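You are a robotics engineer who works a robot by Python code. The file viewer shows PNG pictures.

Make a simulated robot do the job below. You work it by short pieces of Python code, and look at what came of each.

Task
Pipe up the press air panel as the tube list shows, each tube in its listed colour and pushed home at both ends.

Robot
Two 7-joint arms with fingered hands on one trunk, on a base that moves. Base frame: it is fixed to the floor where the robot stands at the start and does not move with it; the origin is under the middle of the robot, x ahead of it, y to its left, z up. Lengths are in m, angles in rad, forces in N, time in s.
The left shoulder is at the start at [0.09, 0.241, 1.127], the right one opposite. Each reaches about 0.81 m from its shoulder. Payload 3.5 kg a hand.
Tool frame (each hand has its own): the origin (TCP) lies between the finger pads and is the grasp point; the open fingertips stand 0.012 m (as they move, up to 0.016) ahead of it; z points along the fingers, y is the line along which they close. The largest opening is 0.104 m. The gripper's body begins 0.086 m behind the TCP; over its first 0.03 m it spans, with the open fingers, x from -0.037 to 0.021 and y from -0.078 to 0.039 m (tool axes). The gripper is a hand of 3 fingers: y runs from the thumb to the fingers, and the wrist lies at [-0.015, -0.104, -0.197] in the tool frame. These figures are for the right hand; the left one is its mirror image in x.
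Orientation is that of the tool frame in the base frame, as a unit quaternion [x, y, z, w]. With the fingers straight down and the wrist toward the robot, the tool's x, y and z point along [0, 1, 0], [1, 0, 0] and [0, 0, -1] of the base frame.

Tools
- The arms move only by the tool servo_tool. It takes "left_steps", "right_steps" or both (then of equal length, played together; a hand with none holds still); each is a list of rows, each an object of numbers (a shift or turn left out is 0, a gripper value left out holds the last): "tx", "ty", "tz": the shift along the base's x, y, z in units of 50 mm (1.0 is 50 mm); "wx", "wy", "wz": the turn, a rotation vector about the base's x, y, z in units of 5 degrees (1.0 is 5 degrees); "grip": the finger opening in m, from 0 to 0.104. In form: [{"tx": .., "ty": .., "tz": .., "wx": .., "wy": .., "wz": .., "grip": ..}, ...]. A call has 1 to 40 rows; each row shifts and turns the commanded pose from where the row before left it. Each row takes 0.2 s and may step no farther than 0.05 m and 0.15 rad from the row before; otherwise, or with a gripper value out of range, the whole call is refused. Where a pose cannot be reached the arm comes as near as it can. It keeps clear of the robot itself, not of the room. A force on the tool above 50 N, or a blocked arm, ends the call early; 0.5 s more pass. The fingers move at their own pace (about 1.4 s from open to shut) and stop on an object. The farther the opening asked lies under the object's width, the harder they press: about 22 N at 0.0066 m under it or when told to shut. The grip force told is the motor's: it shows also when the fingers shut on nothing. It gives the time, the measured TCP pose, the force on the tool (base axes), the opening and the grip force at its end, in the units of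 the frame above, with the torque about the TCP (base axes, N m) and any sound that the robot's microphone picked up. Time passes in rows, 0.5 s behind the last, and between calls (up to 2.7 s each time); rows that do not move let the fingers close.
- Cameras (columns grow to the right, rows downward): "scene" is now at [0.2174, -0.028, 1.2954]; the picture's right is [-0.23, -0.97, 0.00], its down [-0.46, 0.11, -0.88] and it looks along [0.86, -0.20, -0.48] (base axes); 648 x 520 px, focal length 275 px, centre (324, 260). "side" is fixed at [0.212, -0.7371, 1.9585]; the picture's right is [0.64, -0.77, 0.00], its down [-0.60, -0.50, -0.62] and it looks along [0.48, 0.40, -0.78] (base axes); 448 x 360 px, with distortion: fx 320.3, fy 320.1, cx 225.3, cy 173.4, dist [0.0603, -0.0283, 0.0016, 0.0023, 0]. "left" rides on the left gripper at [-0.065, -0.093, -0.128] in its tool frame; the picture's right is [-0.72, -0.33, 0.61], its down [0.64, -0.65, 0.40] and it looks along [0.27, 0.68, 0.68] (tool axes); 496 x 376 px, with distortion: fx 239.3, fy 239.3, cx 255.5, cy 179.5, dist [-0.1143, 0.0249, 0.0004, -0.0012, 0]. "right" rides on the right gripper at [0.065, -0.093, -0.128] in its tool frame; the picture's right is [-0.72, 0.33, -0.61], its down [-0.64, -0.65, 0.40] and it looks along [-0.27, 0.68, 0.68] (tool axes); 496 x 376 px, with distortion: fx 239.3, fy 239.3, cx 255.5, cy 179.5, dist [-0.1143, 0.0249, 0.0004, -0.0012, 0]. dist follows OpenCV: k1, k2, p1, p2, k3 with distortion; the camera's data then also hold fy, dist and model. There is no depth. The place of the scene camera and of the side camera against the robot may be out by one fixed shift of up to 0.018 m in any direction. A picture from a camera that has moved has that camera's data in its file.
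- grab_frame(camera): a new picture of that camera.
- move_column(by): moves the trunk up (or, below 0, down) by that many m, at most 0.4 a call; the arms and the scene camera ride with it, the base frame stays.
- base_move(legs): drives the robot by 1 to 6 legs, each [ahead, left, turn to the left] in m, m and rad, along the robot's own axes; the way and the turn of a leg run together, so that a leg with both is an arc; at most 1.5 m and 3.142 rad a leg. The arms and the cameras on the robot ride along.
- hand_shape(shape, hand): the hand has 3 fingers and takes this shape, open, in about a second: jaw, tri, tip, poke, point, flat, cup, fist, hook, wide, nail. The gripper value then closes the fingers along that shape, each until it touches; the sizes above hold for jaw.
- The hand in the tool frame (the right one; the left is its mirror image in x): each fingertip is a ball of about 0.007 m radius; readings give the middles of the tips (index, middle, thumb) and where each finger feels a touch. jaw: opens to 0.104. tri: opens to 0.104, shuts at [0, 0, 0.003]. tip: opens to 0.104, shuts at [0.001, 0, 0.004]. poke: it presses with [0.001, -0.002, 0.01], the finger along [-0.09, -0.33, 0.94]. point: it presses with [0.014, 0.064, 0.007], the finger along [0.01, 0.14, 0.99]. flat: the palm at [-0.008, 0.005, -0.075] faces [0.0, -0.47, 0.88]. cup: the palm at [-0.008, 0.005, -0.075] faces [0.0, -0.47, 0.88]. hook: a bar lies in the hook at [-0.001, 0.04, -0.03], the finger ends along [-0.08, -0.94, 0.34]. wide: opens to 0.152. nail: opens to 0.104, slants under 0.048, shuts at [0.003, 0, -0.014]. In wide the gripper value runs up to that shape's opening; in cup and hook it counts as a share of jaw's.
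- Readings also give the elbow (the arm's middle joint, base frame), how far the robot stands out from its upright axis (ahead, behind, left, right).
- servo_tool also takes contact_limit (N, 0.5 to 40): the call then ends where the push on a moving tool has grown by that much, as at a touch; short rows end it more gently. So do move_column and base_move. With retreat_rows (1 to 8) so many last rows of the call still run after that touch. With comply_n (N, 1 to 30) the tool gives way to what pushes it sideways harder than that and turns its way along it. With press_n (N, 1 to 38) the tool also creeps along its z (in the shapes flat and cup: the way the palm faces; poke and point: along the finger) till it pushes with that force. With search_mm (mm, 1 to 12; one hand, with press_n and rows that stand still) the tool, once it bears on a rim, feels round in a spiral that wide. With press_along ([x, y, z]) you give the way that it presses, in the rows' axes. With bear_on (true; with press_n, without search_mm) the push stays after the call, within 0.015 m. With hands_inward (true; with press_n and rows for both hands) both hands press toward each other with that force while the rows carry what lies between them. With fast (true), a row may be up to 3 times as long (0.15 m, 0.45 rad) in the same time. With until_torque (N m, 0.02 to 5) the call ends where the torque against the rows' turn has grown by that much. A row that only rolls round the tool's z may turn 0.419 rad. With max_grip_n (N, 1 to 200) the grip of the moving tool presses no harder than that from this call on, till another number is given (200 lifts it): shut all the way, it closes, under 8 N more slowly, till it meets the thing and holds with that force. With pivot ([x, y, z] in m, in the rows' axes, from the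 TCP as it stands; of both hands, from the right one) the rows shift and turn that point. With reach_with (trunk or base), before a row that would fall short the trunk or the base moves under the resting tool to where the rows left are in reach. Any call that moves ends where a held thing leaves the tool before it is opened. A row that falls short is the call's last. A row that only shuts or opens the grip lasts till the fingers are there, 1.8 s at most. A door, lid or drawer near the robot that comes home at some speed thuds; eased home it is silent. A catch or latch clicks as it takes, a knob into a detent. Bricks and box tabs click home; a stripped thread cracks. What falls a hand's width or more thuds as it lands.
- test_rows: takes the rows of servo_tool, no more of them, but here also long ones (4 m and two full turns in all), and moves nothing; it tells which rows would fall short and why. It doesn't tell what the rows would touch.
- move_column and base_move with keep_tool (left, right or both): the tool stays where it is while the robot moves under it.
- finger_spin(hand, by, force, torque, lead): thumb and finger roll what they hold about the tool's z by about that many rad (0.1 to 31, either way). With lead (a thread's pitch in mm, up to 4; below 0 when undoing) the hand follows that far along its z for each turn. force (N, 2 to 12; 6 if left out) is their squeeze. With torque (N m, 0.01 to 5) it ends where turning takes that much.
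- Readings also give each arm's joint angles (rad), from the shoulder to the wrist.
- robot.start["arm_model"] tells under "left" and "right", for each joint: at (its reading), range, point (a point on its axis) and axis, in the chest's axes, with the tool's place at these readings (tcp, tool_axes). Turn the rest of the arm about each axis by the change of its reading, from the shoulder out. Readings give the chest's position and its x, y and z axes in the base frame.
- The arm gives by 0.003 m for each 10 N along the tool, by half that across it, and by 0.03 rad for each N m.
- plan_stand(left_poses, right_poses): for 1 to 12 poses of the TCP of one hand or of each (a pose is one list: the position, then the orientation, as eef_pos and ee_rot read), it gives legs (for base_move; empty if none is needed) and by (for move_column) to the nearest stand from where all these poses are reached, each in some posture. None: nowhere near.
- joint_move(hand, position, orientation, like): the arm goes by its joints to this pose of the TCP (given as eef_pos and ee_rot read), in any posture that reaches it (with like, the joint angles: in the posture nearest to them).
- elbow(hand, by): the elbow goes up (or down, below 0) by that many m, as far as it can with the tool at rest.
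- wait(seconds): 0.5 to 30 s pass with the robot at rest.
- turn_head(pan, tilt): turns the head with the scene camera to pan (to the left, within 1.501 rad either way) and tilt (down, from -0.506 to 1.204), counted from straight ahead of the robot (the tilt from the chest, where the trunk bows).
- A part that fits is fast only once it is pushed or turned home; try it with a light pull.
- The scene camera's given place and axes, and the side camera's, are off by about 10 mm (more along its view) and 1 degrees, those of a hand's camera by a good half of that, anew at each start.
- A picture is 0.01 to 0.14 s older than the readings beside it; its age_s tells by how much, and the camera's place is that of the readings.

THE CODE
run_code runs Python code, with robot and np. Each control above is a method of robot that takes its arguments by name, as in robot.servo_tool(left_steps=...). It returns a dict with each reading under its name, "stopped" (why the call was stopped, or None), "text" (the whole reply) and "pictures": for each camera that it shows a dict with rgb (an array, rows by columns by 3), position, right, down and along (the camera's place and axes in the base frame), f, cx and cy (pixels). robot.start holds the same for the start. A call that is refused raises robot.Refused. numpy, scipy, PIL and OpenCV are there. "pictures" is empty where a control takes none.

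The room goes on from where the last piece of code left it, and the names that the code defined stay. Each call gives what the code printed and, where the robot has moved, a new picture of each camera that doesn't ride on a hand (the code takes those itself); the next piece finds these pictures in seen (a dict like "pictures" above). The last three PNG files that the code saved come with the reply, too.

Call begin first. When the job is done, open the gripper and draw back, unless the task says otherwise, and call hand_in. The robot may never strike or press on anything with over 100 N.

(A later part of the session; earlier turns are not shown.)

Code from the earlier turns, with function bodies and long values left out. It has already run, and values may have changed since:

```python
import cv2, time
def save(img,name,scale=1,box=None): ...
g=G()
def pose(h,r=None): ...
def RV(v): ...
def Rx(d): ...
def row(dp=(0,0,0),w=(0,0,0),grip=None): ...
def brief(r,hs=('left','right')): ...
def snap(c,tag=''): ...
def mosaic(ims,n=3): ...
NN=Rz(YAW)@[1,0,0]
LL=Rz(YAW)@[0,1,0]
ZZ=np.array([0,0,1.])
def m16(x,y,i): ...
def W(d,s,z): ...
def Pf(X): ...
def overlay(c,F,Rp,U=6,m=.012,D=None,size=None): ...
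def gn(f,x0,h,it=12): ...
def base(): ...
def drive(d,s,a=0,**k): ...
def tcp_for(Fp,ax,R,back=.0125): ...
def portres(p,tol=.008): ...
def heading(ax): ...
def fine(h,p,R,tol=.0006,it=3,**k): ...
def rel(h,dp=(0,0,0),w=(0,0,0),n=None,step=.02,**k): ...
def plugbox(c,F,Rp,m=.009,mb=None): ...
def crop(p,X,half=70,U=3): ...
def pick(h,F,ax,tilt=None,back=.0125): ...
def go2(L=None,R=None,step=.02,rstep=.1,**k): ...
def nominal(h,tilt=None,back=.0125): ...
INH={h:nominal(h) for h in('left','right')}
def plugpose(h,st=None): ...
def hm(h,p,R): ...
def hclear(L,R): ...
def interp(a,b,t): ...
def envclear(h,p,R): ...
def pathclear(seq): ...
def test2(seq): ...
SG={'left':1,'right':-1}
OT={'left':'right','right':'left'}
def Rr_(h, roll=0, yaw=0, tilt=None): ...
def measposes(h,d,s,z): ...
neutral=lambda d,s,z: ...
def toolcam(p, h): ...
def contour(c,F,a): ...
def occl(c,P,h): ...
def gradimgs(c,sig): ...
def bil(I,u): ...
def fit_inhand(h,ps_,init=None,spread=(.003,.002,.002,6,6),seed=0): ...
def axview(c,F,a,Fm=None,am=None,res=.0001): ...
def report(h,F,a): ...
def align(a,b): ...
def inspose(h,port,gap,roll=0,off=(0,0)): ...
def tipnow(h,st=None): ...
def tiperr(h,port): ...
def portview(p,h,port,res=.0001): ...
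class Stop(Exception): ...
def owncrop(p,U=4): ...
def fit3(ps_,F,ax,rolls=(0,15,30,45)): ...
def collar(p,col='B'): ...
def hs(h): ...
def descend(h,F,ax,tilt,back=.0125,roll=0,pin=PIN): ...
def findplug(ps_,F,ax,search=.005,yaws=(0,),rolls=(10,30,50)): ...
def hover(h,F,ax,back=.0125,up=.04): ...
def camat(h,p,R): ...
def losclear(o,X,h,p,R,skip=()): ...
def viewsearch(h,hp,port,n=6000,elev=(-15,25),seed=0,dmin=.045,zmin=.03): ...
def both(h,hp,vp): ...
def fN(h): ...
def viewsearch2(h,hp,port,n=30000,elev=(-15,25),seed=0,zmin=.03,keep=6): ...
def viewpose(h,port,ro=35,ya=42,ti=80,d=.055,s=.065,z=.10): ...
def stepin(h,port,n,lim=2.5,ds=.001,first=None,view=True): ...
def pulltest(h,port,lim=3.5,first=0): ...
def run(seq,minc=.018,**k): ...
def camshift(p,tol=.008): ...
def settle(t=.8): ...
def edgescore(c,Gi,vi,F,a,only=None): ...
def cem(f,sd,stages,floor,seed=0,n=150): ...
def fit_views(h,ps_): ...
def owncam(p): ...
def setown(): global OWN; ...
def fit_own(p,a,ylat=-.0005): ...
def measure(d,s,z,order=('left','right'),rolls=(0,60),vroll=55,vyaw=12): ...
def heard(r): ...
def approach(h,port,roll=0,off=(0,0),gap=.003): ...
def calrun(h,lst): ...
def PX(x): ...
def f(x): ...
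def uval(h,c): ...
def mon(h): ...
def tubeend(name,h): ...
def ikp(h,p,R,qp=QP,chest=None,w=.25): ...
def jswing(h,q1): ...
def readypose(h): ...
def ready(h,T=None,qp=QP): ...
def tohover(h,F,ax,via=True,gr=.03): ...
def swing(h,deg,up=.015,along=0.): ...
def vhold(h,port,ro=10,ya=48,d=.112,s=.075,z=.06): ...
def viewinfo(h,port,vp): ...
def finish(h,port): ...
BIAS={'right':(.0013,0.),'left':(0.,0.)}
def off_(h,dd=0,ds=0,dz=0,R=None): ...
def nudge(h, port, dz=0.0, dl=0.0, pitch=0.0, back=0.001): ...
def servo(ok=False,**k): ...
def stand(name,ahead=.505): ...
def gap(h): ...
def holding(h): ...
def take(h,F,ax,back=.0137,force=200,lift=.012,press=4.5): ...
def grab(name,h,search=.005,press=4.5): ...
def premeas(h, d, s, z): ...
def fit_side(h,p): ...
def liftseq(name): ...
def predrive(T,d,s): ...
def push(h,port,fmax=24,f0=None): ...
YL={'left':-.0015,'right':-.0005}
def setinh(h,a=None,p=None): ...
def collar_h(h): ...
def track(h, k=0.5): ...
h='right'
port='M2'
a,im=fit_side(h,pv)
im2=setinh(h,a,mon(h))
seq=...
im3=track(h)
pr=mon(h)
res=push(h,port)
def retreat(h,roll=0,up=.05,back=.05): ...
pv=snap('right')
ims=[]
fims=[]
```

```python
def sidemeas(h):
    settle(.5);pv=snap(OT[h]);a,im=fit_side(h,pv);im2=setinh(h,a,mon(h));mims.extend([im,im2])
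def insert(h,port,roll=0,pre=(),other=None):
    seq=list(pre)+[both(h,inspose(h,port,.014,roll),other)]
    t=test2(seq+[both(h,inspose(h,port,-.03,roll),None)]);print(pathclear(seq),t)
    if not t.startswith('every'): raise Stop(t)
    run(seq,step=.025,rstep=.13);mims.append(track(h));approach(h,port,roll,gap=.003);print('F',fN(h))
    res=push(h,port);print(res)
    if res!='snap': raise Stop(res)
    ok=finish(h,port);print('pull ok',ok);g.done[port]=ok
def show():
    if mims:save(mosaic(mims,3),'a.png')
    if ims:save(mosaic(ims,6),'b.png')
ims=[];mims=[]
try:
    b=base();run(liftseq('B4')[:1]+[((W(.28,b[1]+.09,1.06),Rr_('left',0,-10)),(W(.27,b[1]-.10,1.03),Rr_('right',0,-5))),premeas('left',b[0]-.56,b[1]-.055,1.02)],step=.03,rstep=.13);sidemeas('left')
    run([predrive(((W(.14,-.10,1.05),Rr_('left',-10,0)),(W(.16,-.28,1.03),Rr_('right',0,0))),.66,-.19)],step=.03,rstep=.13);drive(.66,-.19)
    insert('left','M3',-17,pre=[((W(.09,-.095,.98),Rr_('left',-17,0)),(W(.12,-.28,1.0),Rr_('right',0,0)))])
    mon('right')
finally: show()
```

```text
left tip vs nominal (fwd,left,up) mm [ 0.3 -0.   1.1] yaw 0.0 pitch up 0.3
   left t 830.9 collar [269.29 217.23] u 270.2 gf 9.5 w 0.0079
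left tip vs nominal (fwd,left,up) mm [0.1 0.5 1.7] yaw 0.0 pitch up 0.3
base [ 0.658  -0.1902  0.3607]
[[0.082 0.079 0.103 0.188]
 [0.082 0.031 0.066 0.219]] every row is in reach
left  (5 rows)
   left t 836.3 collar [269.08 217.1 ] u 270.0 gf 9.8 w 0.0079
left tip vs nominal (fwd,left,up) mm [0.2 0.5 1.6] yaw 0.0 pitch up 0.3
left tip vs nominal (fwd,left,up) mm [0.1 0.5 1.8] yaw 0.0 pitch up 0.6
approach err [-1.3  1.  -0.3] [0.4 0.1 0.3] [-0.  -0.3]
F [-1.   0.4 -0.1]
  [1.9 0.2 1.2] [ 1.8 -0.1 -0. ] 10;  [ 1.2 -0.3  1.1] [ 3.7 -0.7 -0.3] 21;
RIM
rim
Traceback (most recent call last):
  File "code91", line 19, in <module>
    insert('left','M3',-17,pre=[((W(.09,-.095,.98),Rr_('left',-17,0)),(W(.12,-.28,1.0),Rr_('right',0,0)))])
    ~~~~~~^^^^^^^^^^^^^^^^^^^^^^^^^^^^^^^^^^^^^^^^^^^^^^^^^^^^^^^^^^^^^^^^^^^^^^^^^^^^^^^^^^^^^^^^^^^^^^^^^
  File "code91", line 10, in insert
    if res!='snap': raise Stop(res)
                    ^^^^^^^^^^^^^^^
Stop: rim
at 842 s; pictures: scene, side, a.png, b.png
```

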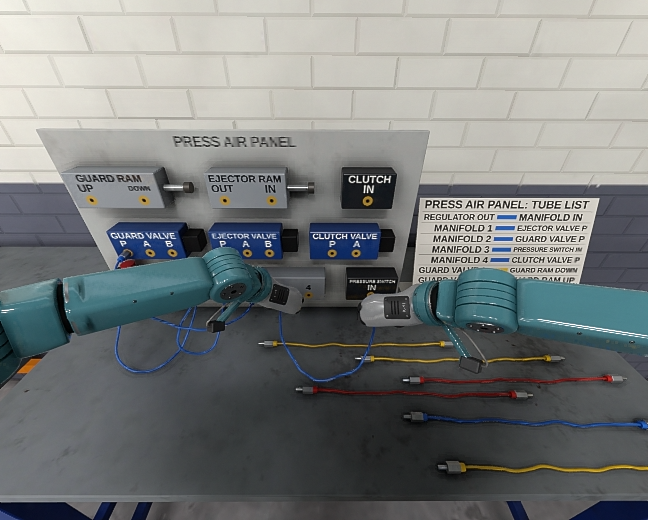

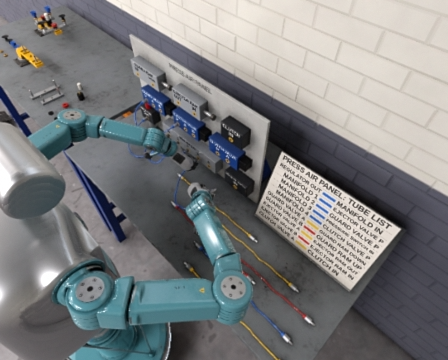

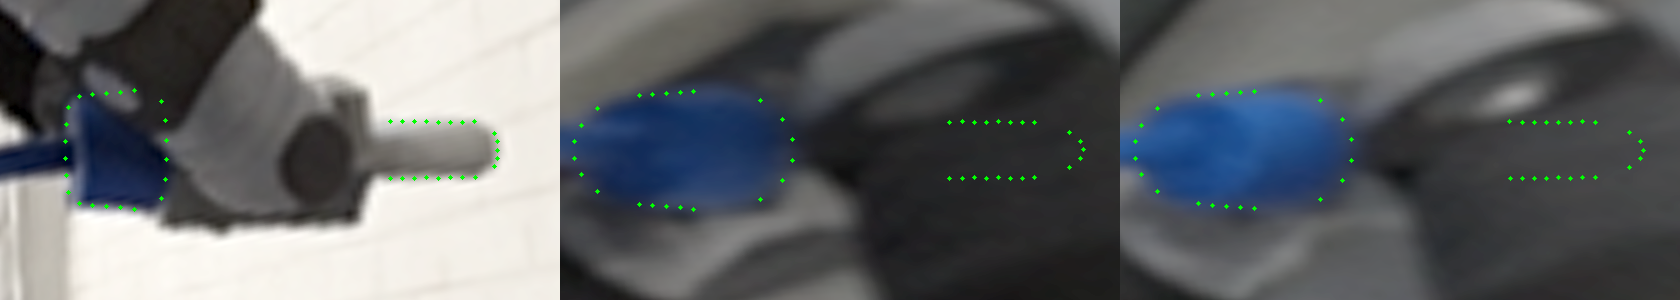

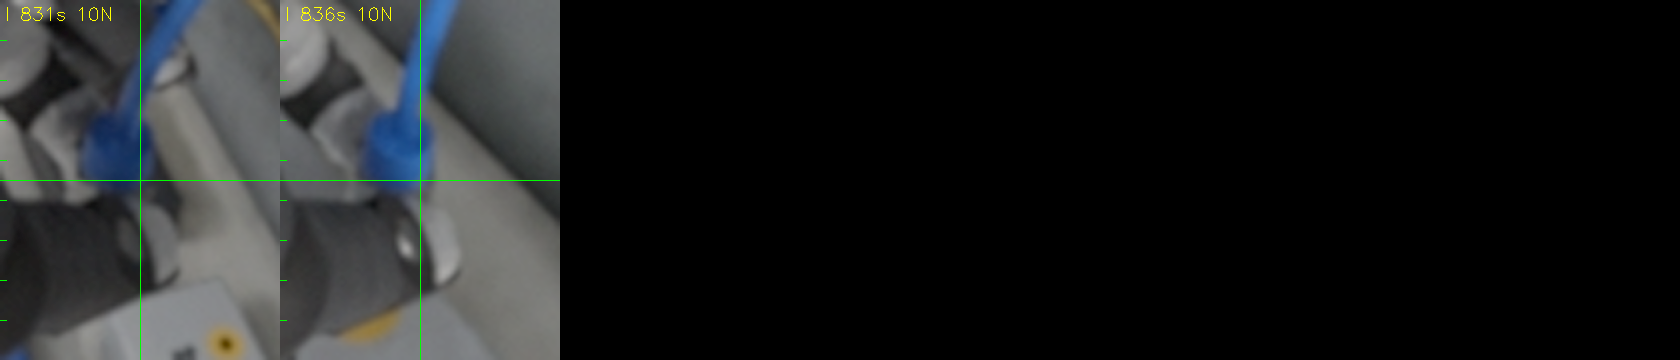

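```python
servo(left_steps=[row(-NN*.004),row()])
for h_ in SG:
    last=None
    for p in g.pics:
        st=p['st'];t=st.get(h_+'_touch')
        if p['cam']==h_ and st['time']>300 and t and t[0] and t[2] and st[h_+'_grip_force']>5 and st['time']!=last:
            ft=np.array(st[h_+'_fingertips']);last=st['time'];print(h_[0],int(last),'w%.1f'%(st[h_+'_gripper_width']*1000),'tips %.1f'%((ft[0,1]+ft[2,1])*500),'touch %.1f'%((t[0][1]+t[2][1])*500),end=' | ')
    print()
pv=snap('right');save(portview(pv,'left','M3'),'a.png');save(pv['rgb'],'b.png',1.6)
```

```text
l 311 w11.5 tips -1.4 touch -1.2 | l 312 w11.5 tips -1.4 touch -0.9 | l 314 w11.5 tips -1.4 touch -1.0 | l 319 w11.5 tips -1.4 touch -0.9 | l 320 w11.5 tips -1.4 touch -0.9 | l 323 w11.5 tips -1.4 touch -0.7 | l 333 w10.5 tips -2.6 touch -0.9 | l 339 w12.9 tips -1.1 touch -0.2 | l 604 w18.1 tips 0.7 touch 1.6 | l 605 w17.4 tips 0.8 touch 0.9 | l 615 w13.5 tips 1.3 touch 1.1 | l 622 w13.2 tips 0.7 touch 1.5 | l 633 w13.7 tips 0.7 touch 1.3 | l 638 w13.9 tips 0.3 touch 1.2 | l 642 w14.6 tips 0.3 touch 0.2 | l 684 w12.6 tips 0.0 touch 0.4 | l 684 w12.6 tips 0.0 touch -0.4 | l 728 w17.4 tips -0.1 touch 0.8 | l 729 w17.6 tips -0.7 touch -1.4 | l 731 w15.7 tips -0.7 touch -0.3 | l 733 w15.6 tips -0.6 touch -1.2 | l 734 w15.7 tips -1.0 touch -1.2 | l 735 w15.7 tips -1.0 touch -0.9 | l 738 w15.7 tips -1.0 touch -0.8 | l 743 w14.6 tips -2.0 touch -1.2 | l 824 w5.1 tips 0.7 touch 3.2 | l 826 w7.9 tips 0.9 touch 1.3 | l 830 w7.9 tips 0.9 touch 1.1 | l 836 w7.9 tips 0.9 touch 0.9 | 
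r 311 w8.4 tips 0.3 touch 0.8 | r 314 w8.3 tips 0.1 touch 0.9 | r 319 w10.1 tips 0.1 touch 0.6 | r 320 w10.1 tips 0.1 touch 0.8 | r 386 w8.3 tips -0.7 touch 1.0 | r 387 w10.6 tips -0.8 touch 0.1 | r 394 w11.1 tips -0.7 touch -0.6 | r 398 w10.4 tips -0.5 touch 0.3 | r 404 w9.8 tips -0.6 touch 0.4 | r 411 w11.2 tips -0.3 touch 0.3 | r 435 w6.4 tips -0.8 touch -0.3 | r 440 w6.4 tips -0.6 touch -0.7 | r 448 w10.1 tips -0.6 touch -0.3 | r 453 w10.1 tips -0.9 touch 0.3 | r 462 w7.9 tips -1.7 touch -0.8 | r 467 w7.8 tips -1.7 touch -0.4 | r 475 w6.6 tips -1.5 touch -0.5 | r 480 w5.3 tips -1.7 touch -1.0 | r 587 w10.3 tips 0.7 touch 1.4 | r 589 w8.6 tips 1.0 touch 1.2 | r 592 w8.6 tips 1.0 touch 0.9 | r 594 w8.6 tips 0.5 touch 0.8 | r 605 w8.5 tips 0.5 touch 1.5 | r 611 w8.5 tips 0.5 touch 0.2 | r 615 w9.4 tips -0.3 touch 0.0 | r 622 w9.6 tips 0.1 touch 0.8 | r 716 w5.6 tips -0.1 touch 0.2 | r 729 w6.2 tips 0.6 touch 0.6 | r 731 w6.2 tips 0.6 touch 0.6 | r 733 w6.2 tips 0.6 touch 1.1 | r 734 w6.6 tips 0.6 touch 1.3 | r 738 w6.6 tips 0.6 touch 1.1 | r 746 w6.2 tips 0.7 touch 1.1 | r 764 w6.2 tips 0.9 touch 0.9 | r 768 w7.8 tips -1.2 touch 0.0 | r 772 w7.8 tips -0.1 touch 0.2 | r 776 w7.8 tips -0.1 touch 0.3 | r 812 w7.7 tips 0.3 touch 3.0 | r 813 w9.5 tips 0.0 touch 0.9 | r 826 w9.5 tips -0.5 touch 0.2 | r 830 w9.2 tips 0.0 touch 1.1 |
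at 843 s; pictures: scene, side, a.png, b.png
```

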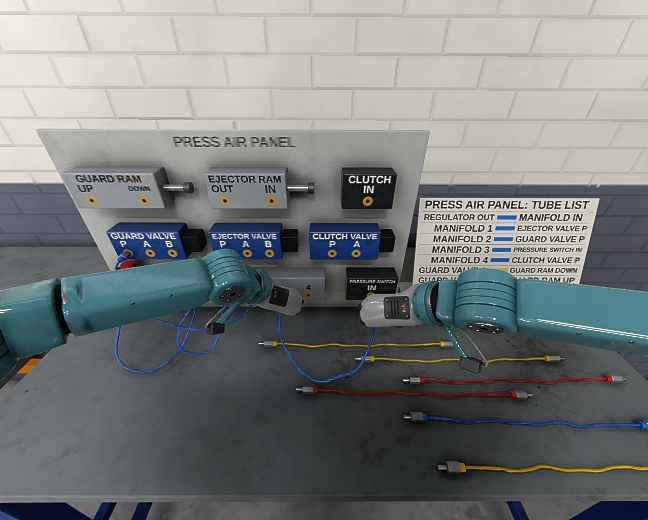

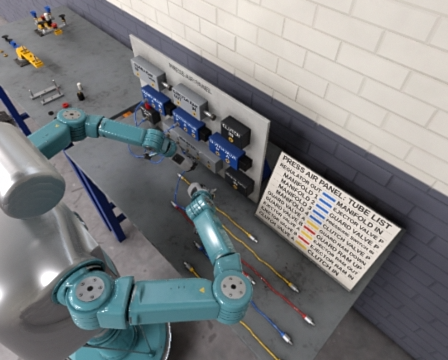

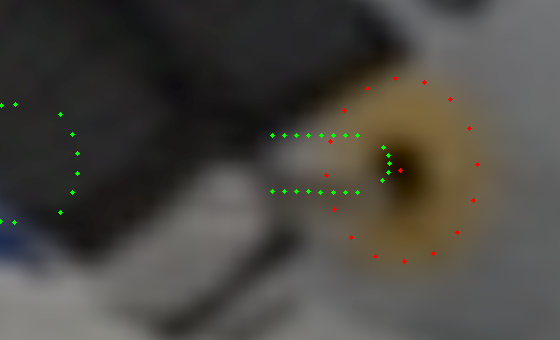

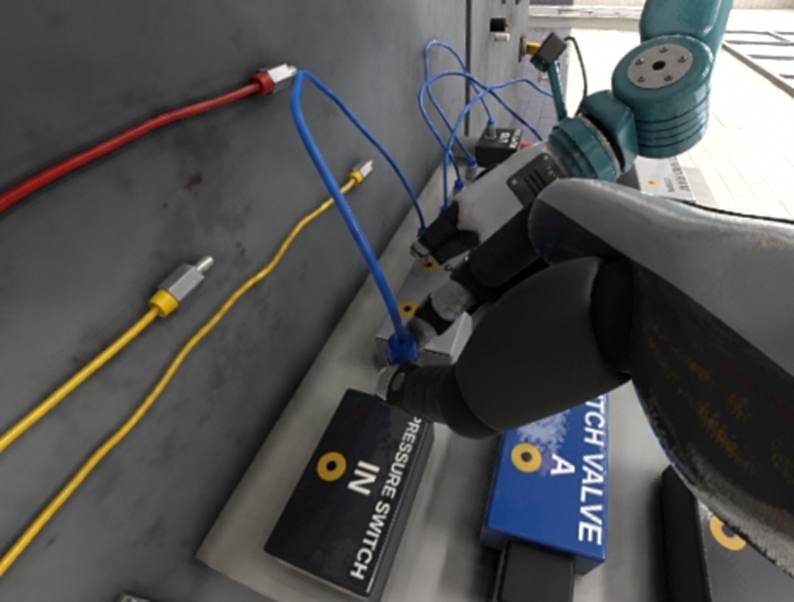

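```python
BIAS={'right':(0.,-.0003),'left':(0.,0.)}
g.lat={h:[] for h in SG}
def upd(r):
    if 'left_eef_pos' in r:
        g.st=r
        for h in SG:
            t=r.get(h+'_touch')
            if t and t[0] and t[2] and r[h+'_grip_force']>5:
                ft=np.array(r[h+'_fingertips']);g.lat[h].append(.3*(t[0][1]+t[2][1])+.2*(ft[0,1]+ft[2,1]))
            elif r[h+'_grip_force']<2:g.lat[h]=[]
    return r
upd(g.st)
def setinh(h,a=None,p=None):
    p=p or snap(h);a=nominal(h)[1] if a is None else a
    yl=np.mean(g.lat[h][-5:])+(-.0003 if h=='left' else .0004)
    F,im=fit_own(p,a,yl);F=F+nominal(h)[2]*BIAS[h][1];print('ylat %.1f'%(yl*1000),end=' ');report(h,F,a);INH[h]=(F,a,nominal(h)[2]);return im
def reinsert(h,port,roll=0,off=(0,0)):
    mims.append(track(h));approach(h,port,roll,off,gap=.003);print('F',fN(h))
    res=push(h,port);print(res)
    if res!='snap': raise Stop(res)
    ok=finish(h,port);print('pull ok',ok);g.done[port]=ok
ims=[];mims=[]
try:
    settle(.5);reinsert('left','M3',-17);mon('right')
finally: show()
```

```text
left t 843.0 collar [269.13 216.1 ] u 270.6 gf 9.5 w 0.008
ylat 0.6 left tip vs nominal (fwd,left,up) mm [ 1.7 -1.6  0.9] yaw 0.0 pitch up 0.6
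ylat 0.6 left tip vs nominal (fwd,left,up) mm [ 1.7 -1.6  2.2] yaw 0.0 pitch up 2.8
approach err [-0.3  1.5 -1.2] [0.8 0.2 0.3] [ 0.1 -0.2]
F [-0.8 -0.5 -0.4]
  [ 1.4 -1.9  0.1] [ 0.  -0.3 -0. ] 10;  [-0.9 -1.1  0.7] [1.9 0.  0.2] 10;  [-2.   0.1 -0.3] [ 2.3 -0.1 -0.4] 12;  [ 0.2 -1.9 -0.5] [ 2.6 -0.5  0.2] 22;  [ 0.1 -1.7 -0.4] [ 4.6 -0.7  0. ] 22;  [-0.  -2.  -0.2] [7.  0.7 0.2] 23;
RIM
rim
Traceback (most recent call last):
  File "code93", line 25, in <module>
    settle(.5);reinsert('left','M3',-17);mon('right')
               ~~~~~~~~^^^^^^^^^^^^^^^^^
  File "code93", line 21, in reinsert
    if res!='snap': raise Stop(res)
                    ^^^^^^^^^^^^^^^
Stop: rim
at 853 s; pictures: scene, side, a.png, b.png
```

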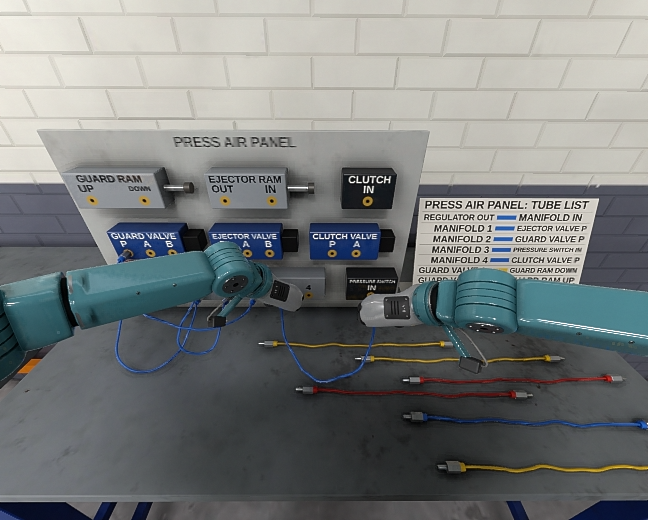

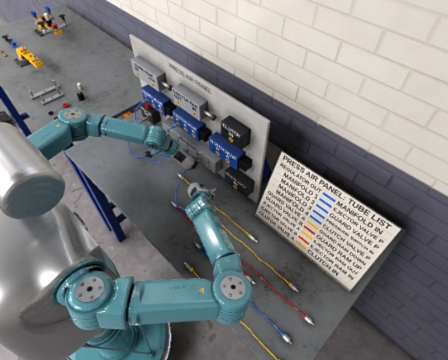

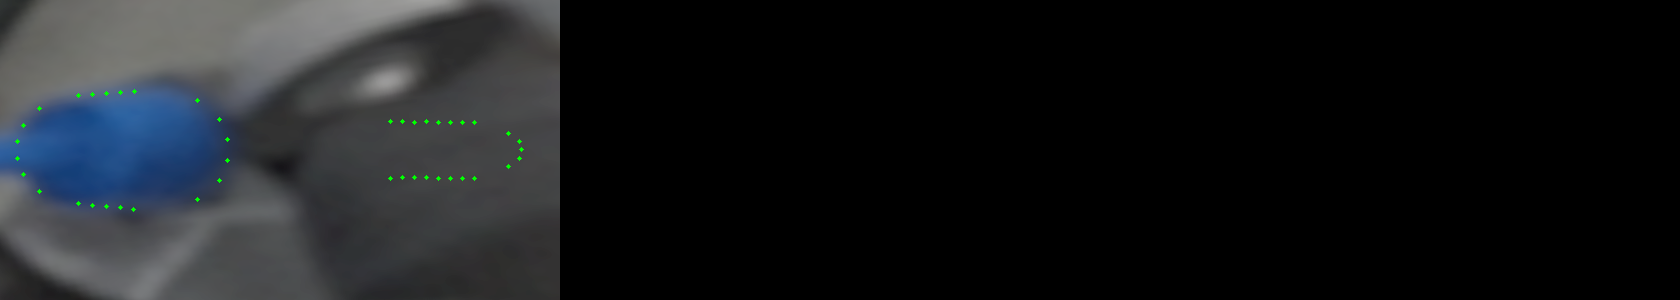

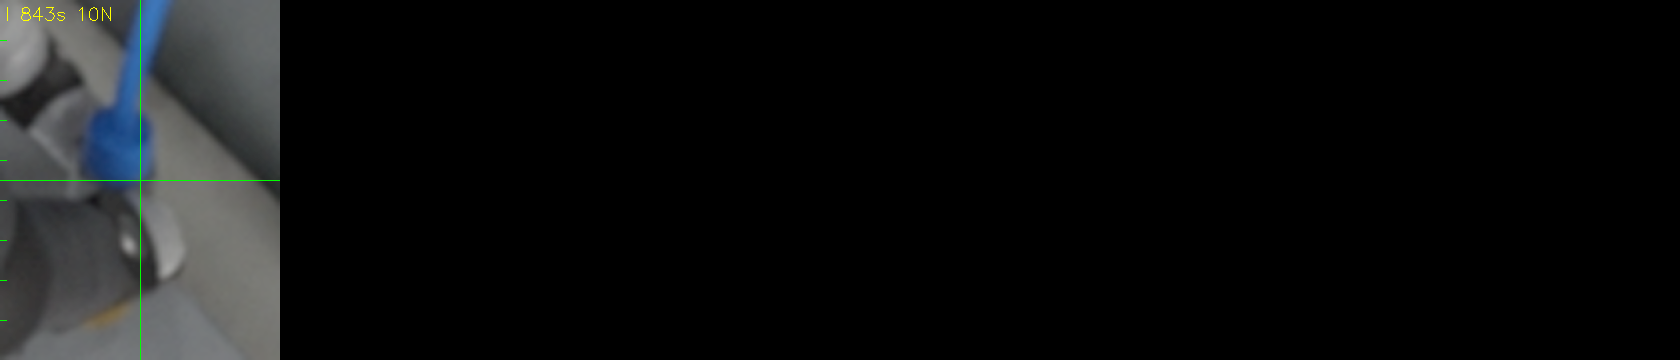

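```python
pv=snap('right');a=portview(pv,'left','M3');servo(left_steps=[row(-NN*.0045),row(),row()]);print(tiperr('left','M3'),fN('left'));ims=[];mon('left')
b=portview(snap('right'),'left','M3');save(np.hstack([a,b]),'a.png',1.4);save(ims[0],'b.png');brief(g.st)
```

```text
(array([2.1, 0.5, 0.1]), array([ 0.3, -0.3])) [4.3 1.3 0.4]
   left t 853.4 collar [266.63 219.26] u 266.5 gf 21.9 w 0.0063
left p [0.8163, -0.0778, 0.9451] F [-4.4, 2.2, 0.5] M [0.02, -0.05, 0.03] w 0.0063 gf 21.9 q [1.478, 0.527, -1.621, 1.461, 1.107, -0.721, -0.812]
right p [0.7078, -0.2668, 1.0003] F [0.4, 0.0, -0.4] M [-0.02, 0.0, 0.03] w 0.0092 gf 9.6 q [1.489, 0.815, -1.621, 1.988, 0.803, -0.595, -0.318]
at 853 s; pictures: scene, side, a.png, b.png
```

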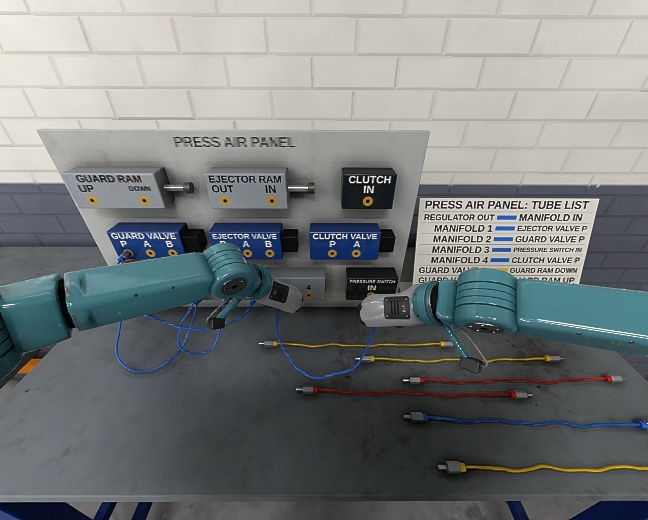

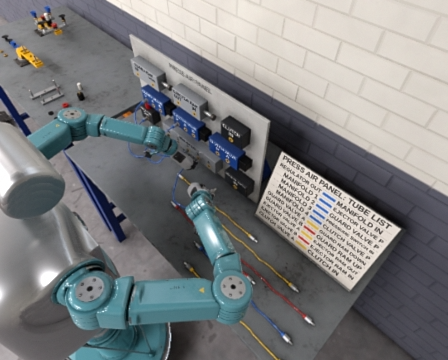

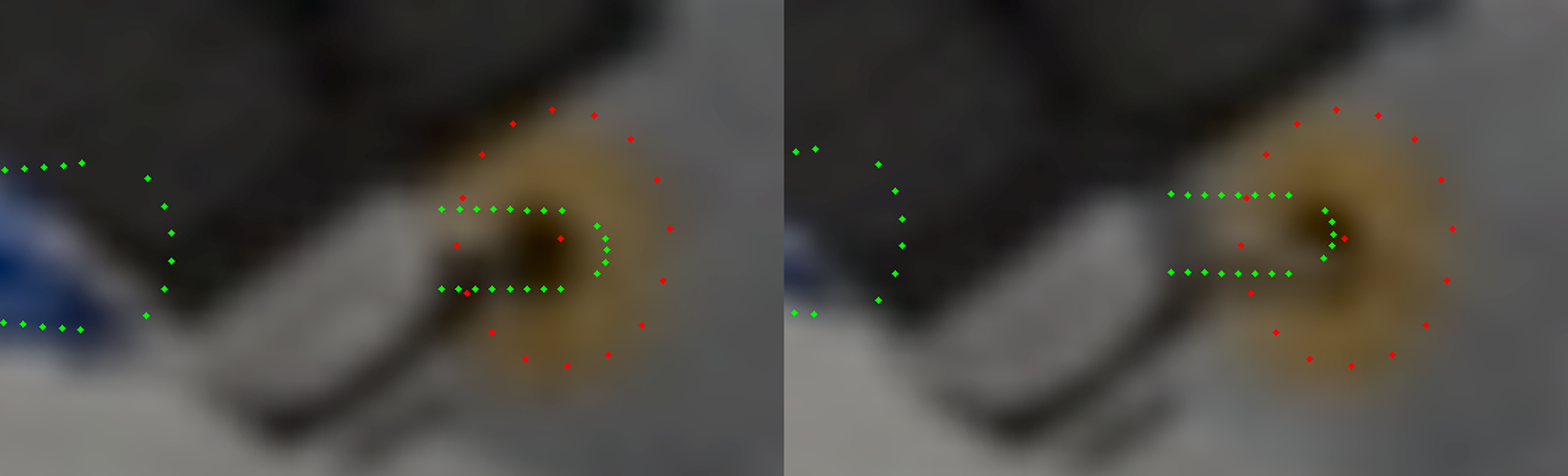

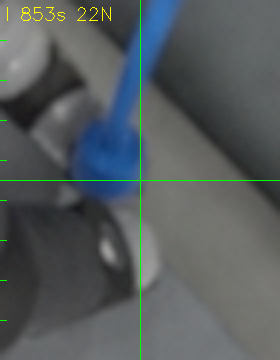

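```python
def topmeas(h,d,s,z): return both(h,(W(d+.08,s+SG[h]*.08,z-.07),Rr_(h,0,0)),(W(d,s,z),Rr_(OT[h],0,0)))
h='left';rel(h,-NN*.02,step=.007);print(fN(h))
seq=[((W(.12,-.10,1.0),Rr_('left',-5,0)),(W(.11,-.25,1.04),Rr_('right',0,0))),topmeas(h,.10,-.21,1.07)];print(pathclear(seq));run(seq,step=.03);settle(.7);p1=snap('right')
run([((W(.19,-.10,1.04),Rr_('left',0,0)),(W(.10,-.24,1.04),Rr_('right',0,0))),premeas(h,.10,-.23,1.02)],step=.03);settle(.7);p2=snap('right')
F,a,im=fit_views(h,[p1,p2]);report(h,F,a);ims=[];im2=setinh(h,a,mon(h));mon('right');save(np.hstack(im+[im2]),'a.png');save(np.hstack([p1['rgb'],p2['rgb']]),'b.png',1.5);print(g.st['left_fingertips'],g.st['left_touch'])
```

```text
[-0.2  0.3  0.2]
[[0.059 0.037 0.069 0.156]
 [0.046 0.089 0.125 0.133]]
left tip vs nominal (fwd,left,up) mm [ 0.1 -0.9 -1.7] yaw -25.5 pitch up -3.6
   left t 859.9 collar [270.02 215.85] u 271.6 gf 9.6 w 0.0064
ylat 0.5 left tip vs nominal (fwd,left,up) mm [-8.4 -9.7  1.7] yaw -25.5 pitch up -3.6
   right t 859.9 collar [250.64 217.06] u 251.9 gf 9.7 w 0.0092
[[-0.0005, 0.0133, 0.0052], [0.0082, -0.0015, -0.0596], [-0.0005, -0.0121, 0.0035]] [[-0.0009, 0.0089, 0.0051], None, [-0.0009, -0.0068, 0.004]]
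at 860 s; pictures: scene, side, a.png, b.png
```

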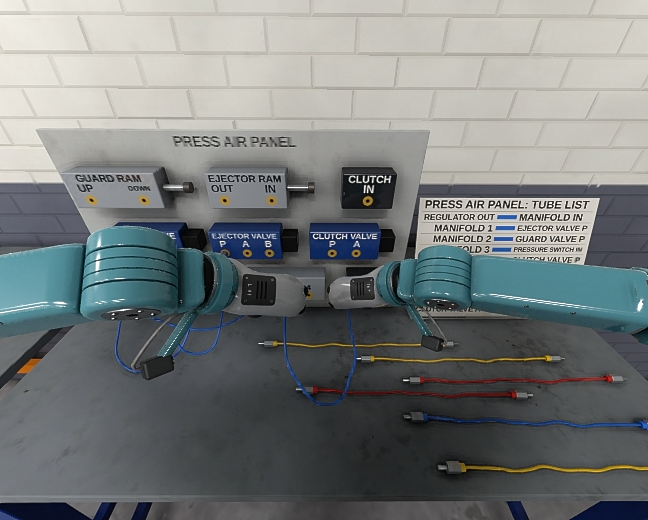

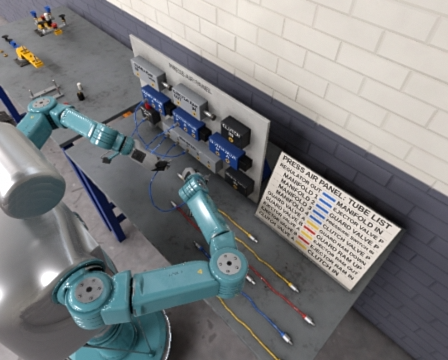

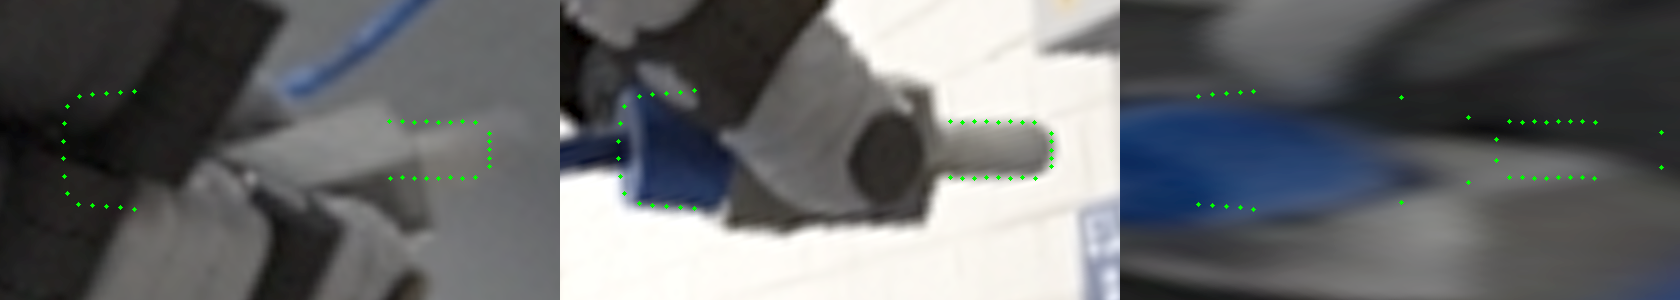

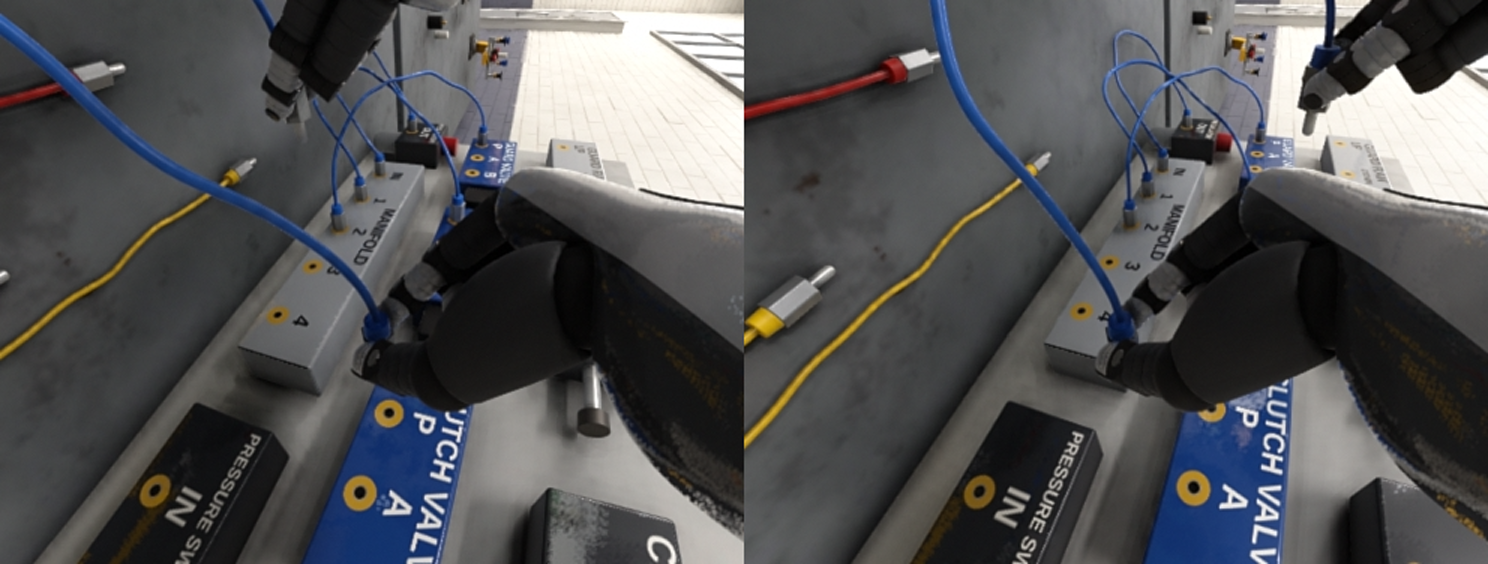

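```python
import inspect
mims=[];ims=[]
sidemeas('left')
save(mosaic(mims,2),'m.png')
print(BIAS)
```

```text
left tip vs nominal (fwd,left,up) mm [ 2.5  0.  -1.6] yaw 0.0 pitch up -1.4
   left t 860.4 collar [270.04 215.88] u 271.6 gf 10.2 w 0.0064
ylat 0.6 left tip vs nominal (fwd,left,up) mm [ 1.5 -1.6 -0.9] yaw 0.0 pitch up -1.4
{'right': (0.0, -0.0003), 'left': (0.0, 0.0)}
at 860 s; pictures: scene, side, m.png
```

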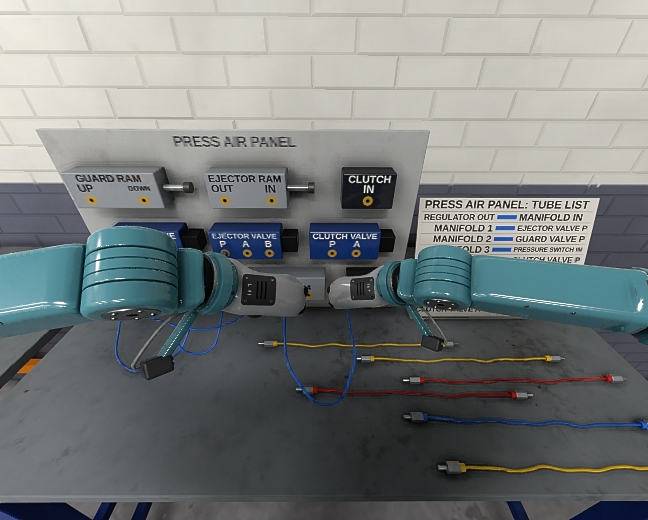

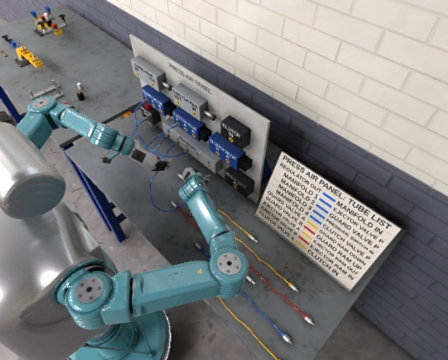

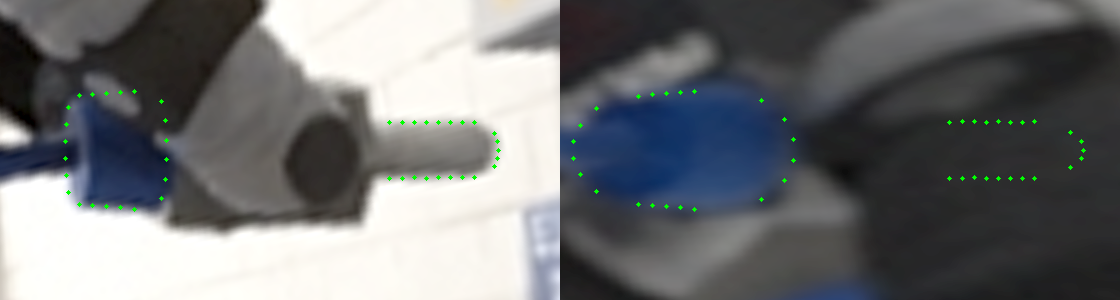

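```python
h='left';port='M3';roll=-17
seq=[((W(.09,-.095,.98),Rr_('left',-17,0)),(W(.12,-.26,1.0),Rr_('right',0,0))),both(h,inspose(h,port,.014,roll),None)]
print(pathclear(seq),test2(seq+[both(h,inspose(h,port,-.03,roll),None)]))
run(seq,step=.025,rstep=.13);settle(.5)
mims=[]
p=mon(h);mims.append(setinh(h,INH[h][1],p))
approach(h,port,roll,gap=.003);settle(.5);print(fN(h),tiperr(h,port))
pr=snap('right');save(pr['rgb'],'r.png',2)
save(mosaic([portview(pr,h,port),portview(snap('left'),h,port)],2),'m.png')
```

```text
[[0.042 0.079 0.103 0.169]
 [0.062 0.032 0.069 0.201]] every row is in reach
left  (5 rows)
   left t 863.9 collar [269.55 216.09] u 271.0 gf 10.2 w 0.007
ylat 0.5 left tip vs nominal (fwd,left,up) mm [ 1.8 -1.5 -0.9] yaw 0.0 pitch up -1.4
approach err [-0.7  1.   0.9] [0.4 0.5 0.4] [0.2 0.3]
[-0.1 -0.   0.1] (array([ 2.1,  0.2, -0. ]), array([0.2, 0.3]))
at 868 s; pictures: scene, side, r.png, m.png
```

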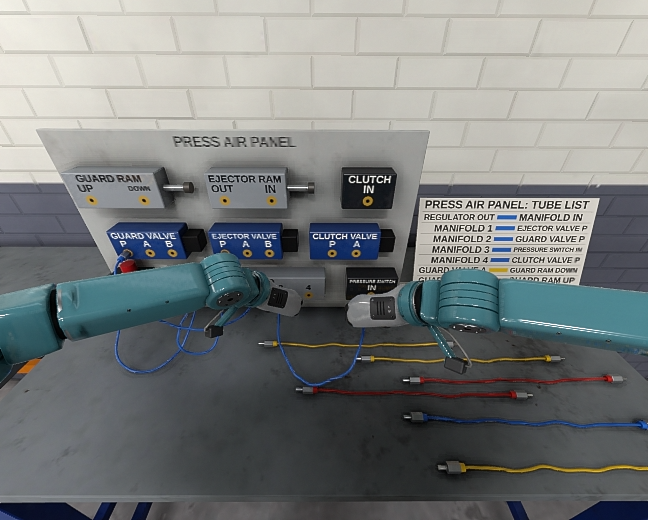

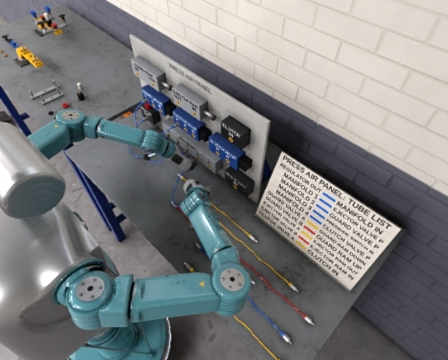

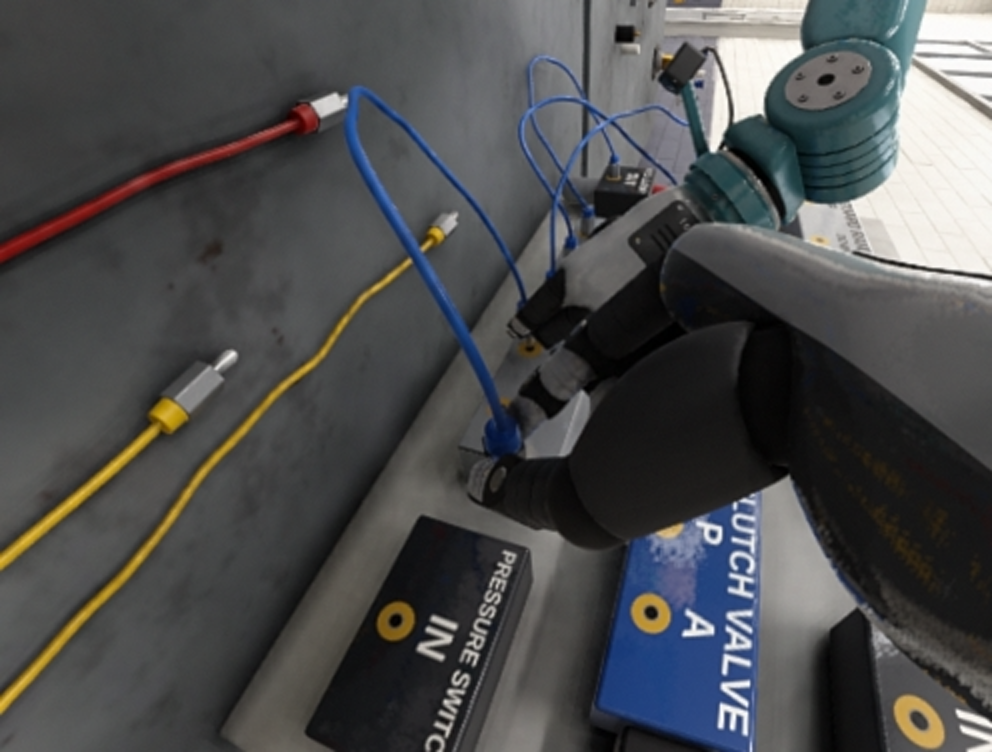

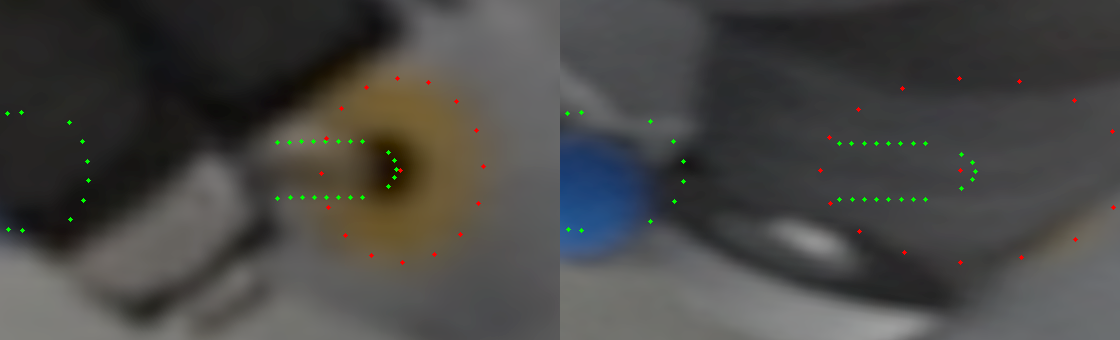

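```python
def push(h,port,fmax=24,f0=None,rimf=3.0):
    log=[];f=np.zeros(3) if f0 is None else f0;deps=[-tiperr(h,port)[0][0]]
    for i in range(24):
        dep=deps[-1]
        ds=.0015 if (dep<6 and f[0]<1.0) else .0010 if dep<4 else .0022
        lat=np.clip(.00045*np.sign(f[1])*max(abs(f[1])-.4,0),-.001,.001)
        ver=np.clip(.0004*np.sign(f[2])*max(abs(f[2])-.6,0),-.0008,.0008 if dep<4 else 0)-(.00025 if 5<dep<11 and f[2]>.3 else 0)
        r=servo(ok=True,**{h+'_steps':[row(NN*ds/2+LL*lat+ZZ*ver),row(NN*ds/2)]+[row()]*2});f=fN(h);e,_=tiperr(h,port);log.append((e,f));deps.append(-e[0]);print(' ',e,f,round(r[h+'_grip_force']),end=';')
        if any('snap' in x or 'click' in x for x in heard(r)):print();g.ins.append((h,port,log));return 'snap'
        if 'out of reach' in r['text']: return 'reach'
        if r['stopped'] or r.get(h+'_touch') is None: print(r['stopped']);return 'lost'
        if (f[0]>rimf and max(deps)<2) or (f[0]>5.5 and max(deps)<4.5): print('\nRIM');return 'rim'
        if f[2]>5 or gap(h)<.0205: print('\nRIDING UP',gap(h));return 'slip'
        if f[0]>fmax or -e[0]>19: print('\nNO SNAP');return 'nosnap'
    return 'none'
res=push('left','M3');print(res)
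if res=='snap':
    ok=finish('left','M3');g.done['M3']=ok;print(ok)
settle(.5)
pr=snap('right')
save(mosaic([portview(pr,h,port),portview(snap('left'),h,port)],2),'m.png')
```

```text
[ 2.5 -0.1 -0.1] [-0.2 -0.2 -0.1] 10;  [ 1.1 -0.2 -0.7] [ 0.5  0.3 -0.2] 10;  [ 0.7 -0.5 -0.4] [ 2.6  0.  -0.4] 22;  [-0.7  0.7 -0.7] [ 4.6 -0.1 -0.2] 22;
RIM
rim
at 872 s; pictures: scene, side, m.png
```

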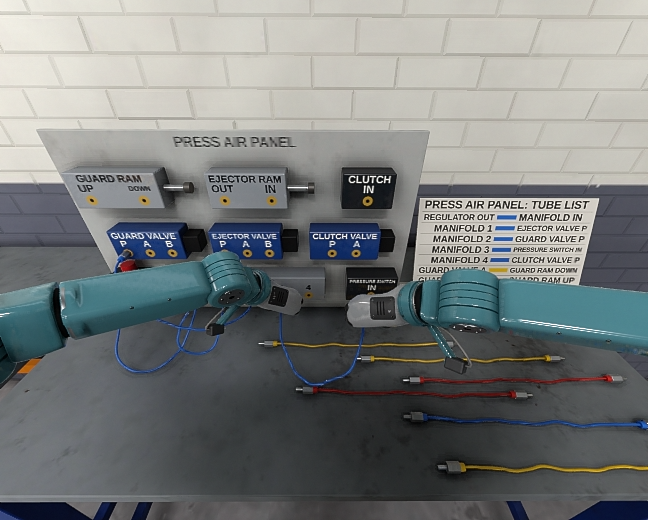

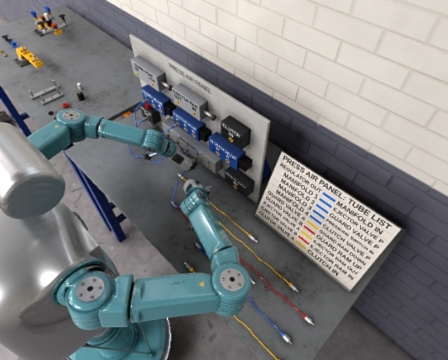

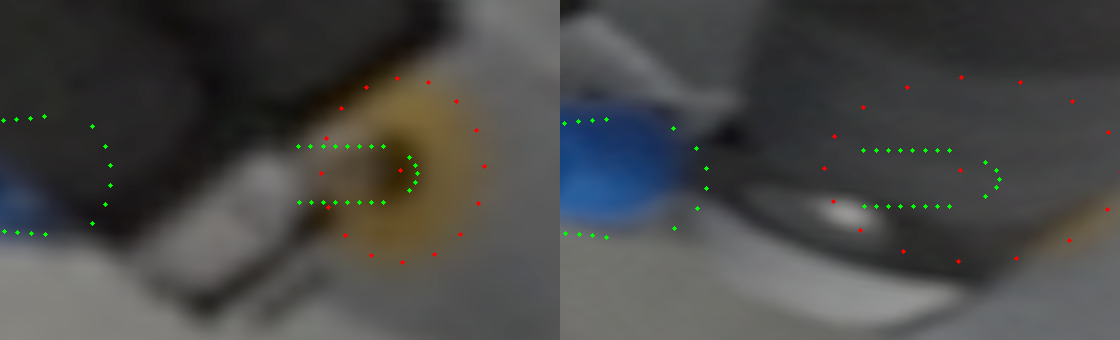

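```python
servo(left_steps=[row(-NN*.002),row(-NN*.002),row()]);settle(.5)
p=mon('left');print(fN('left'),tiperr('left','M3'))
mims=[setinh('left',INH['left'][1],p)]
pr=snap('right');mims.append(portview(pr,'left','M3'))
e=tiperr('left','M3')[0];print(e)
servo(left_steps=[row(-LL*(.002+e[1]/1000*.5)),row()]);settle(.5)
pr=snap('right');mims.append(portview(pr,'left','M3'));print(tiperr('left','M3'))
save(mosaic([cv2.resize(m,(560,340)) for m in mims],2),'m.png')
```

```text
left t 873.6 collar [268.79 219.13] u 268.7 gf 10.0 w 0.0053
[-0.2 -0.3  0.1] (array([ 2.6, -0.4, -0.4]), array([0.1, 0.2]))
ylat 0.6 left tip vs nominal (fwd,left,up) mm [ 5.5 -1.6 -0.9] yaw 0.0 pitch up -1.4
[-1.1 -0.6 -0.3]
(array([-2.1, -2.6, -1.1]), array([0.1, 0.2]))
at 875 s; pictures: scene, side, m.png
```

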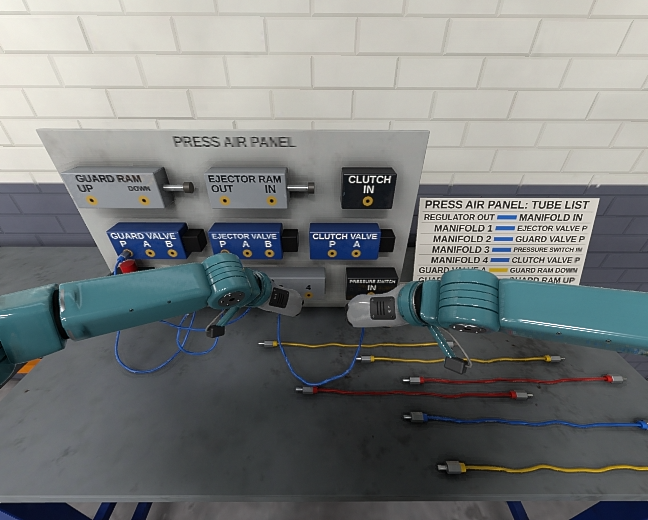

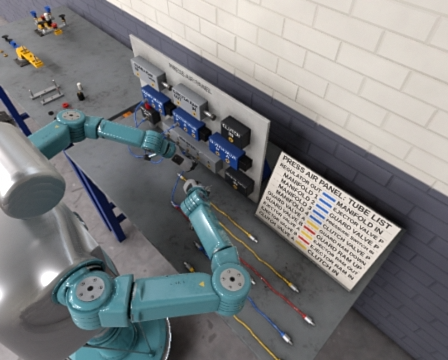

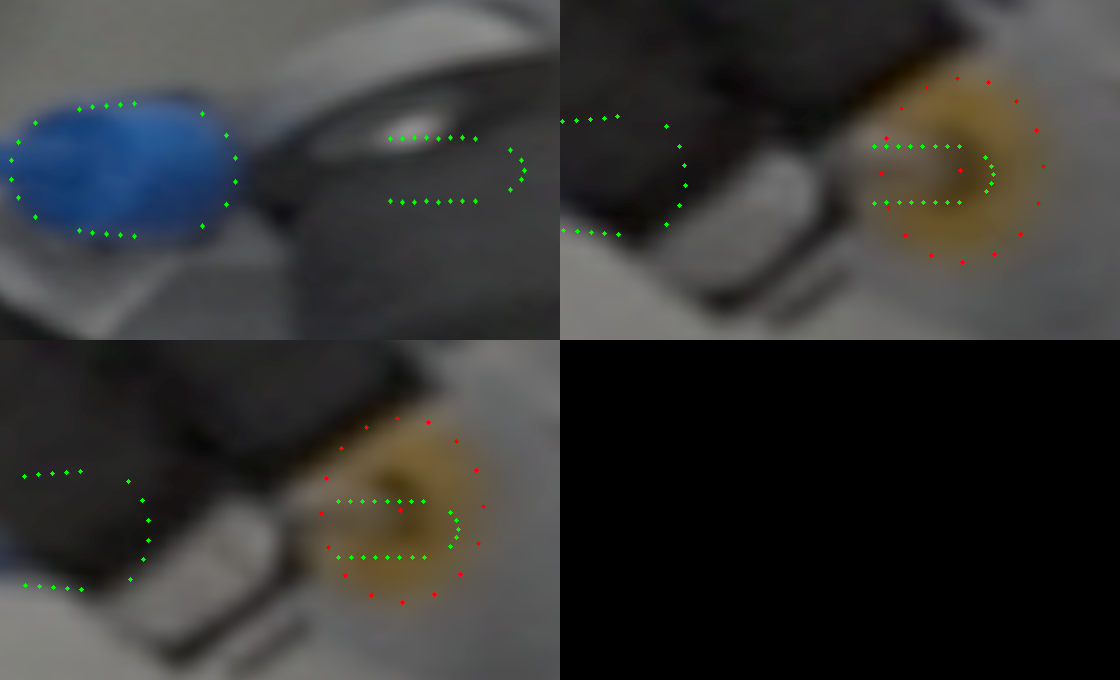

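```python
print(np.round(np.array(g.lat['left'][-25:])*1000,1))
print(g.st['left_fingertips'],g.st['left_touch'],gap('left'))
print(Pf(pose('left')[0]))
pr=snap('right');pl=snap('left')
save(np.hstack([cv2.resize(pr['rgb'][120:230,210:320],None,fx=6,fy=6,interpolation=cv2.INTER_CUBIC),cv2.resize(pl['rgb'][160:270,210:320],None,fx=6,fy=6,interpolation=cv2.INTER_CUBIC)]),'m.png')
```

```text
[0.8 0.7 0.9 1.1 0.6 0.9 0.8 0.8 0.6 0.9 0.7 0.9 1.  1.  1.  1.1 1.1 0.9 1.4 1.1 1.4 0.6 0.1 0.2 0.3]
[[0.0, 0.0132, 0.0054], [0.0082, -0.0015, -0.0596], [0.0002, -0.0134, 0.0035]] [[-0.0001, 0.0081, 0.0049], None, [-0.0004, -0.007, 0.0046]] 0.0266
[ 0.0311 -0.0847  0.9445]
at 875 s; pictures: m.png
```

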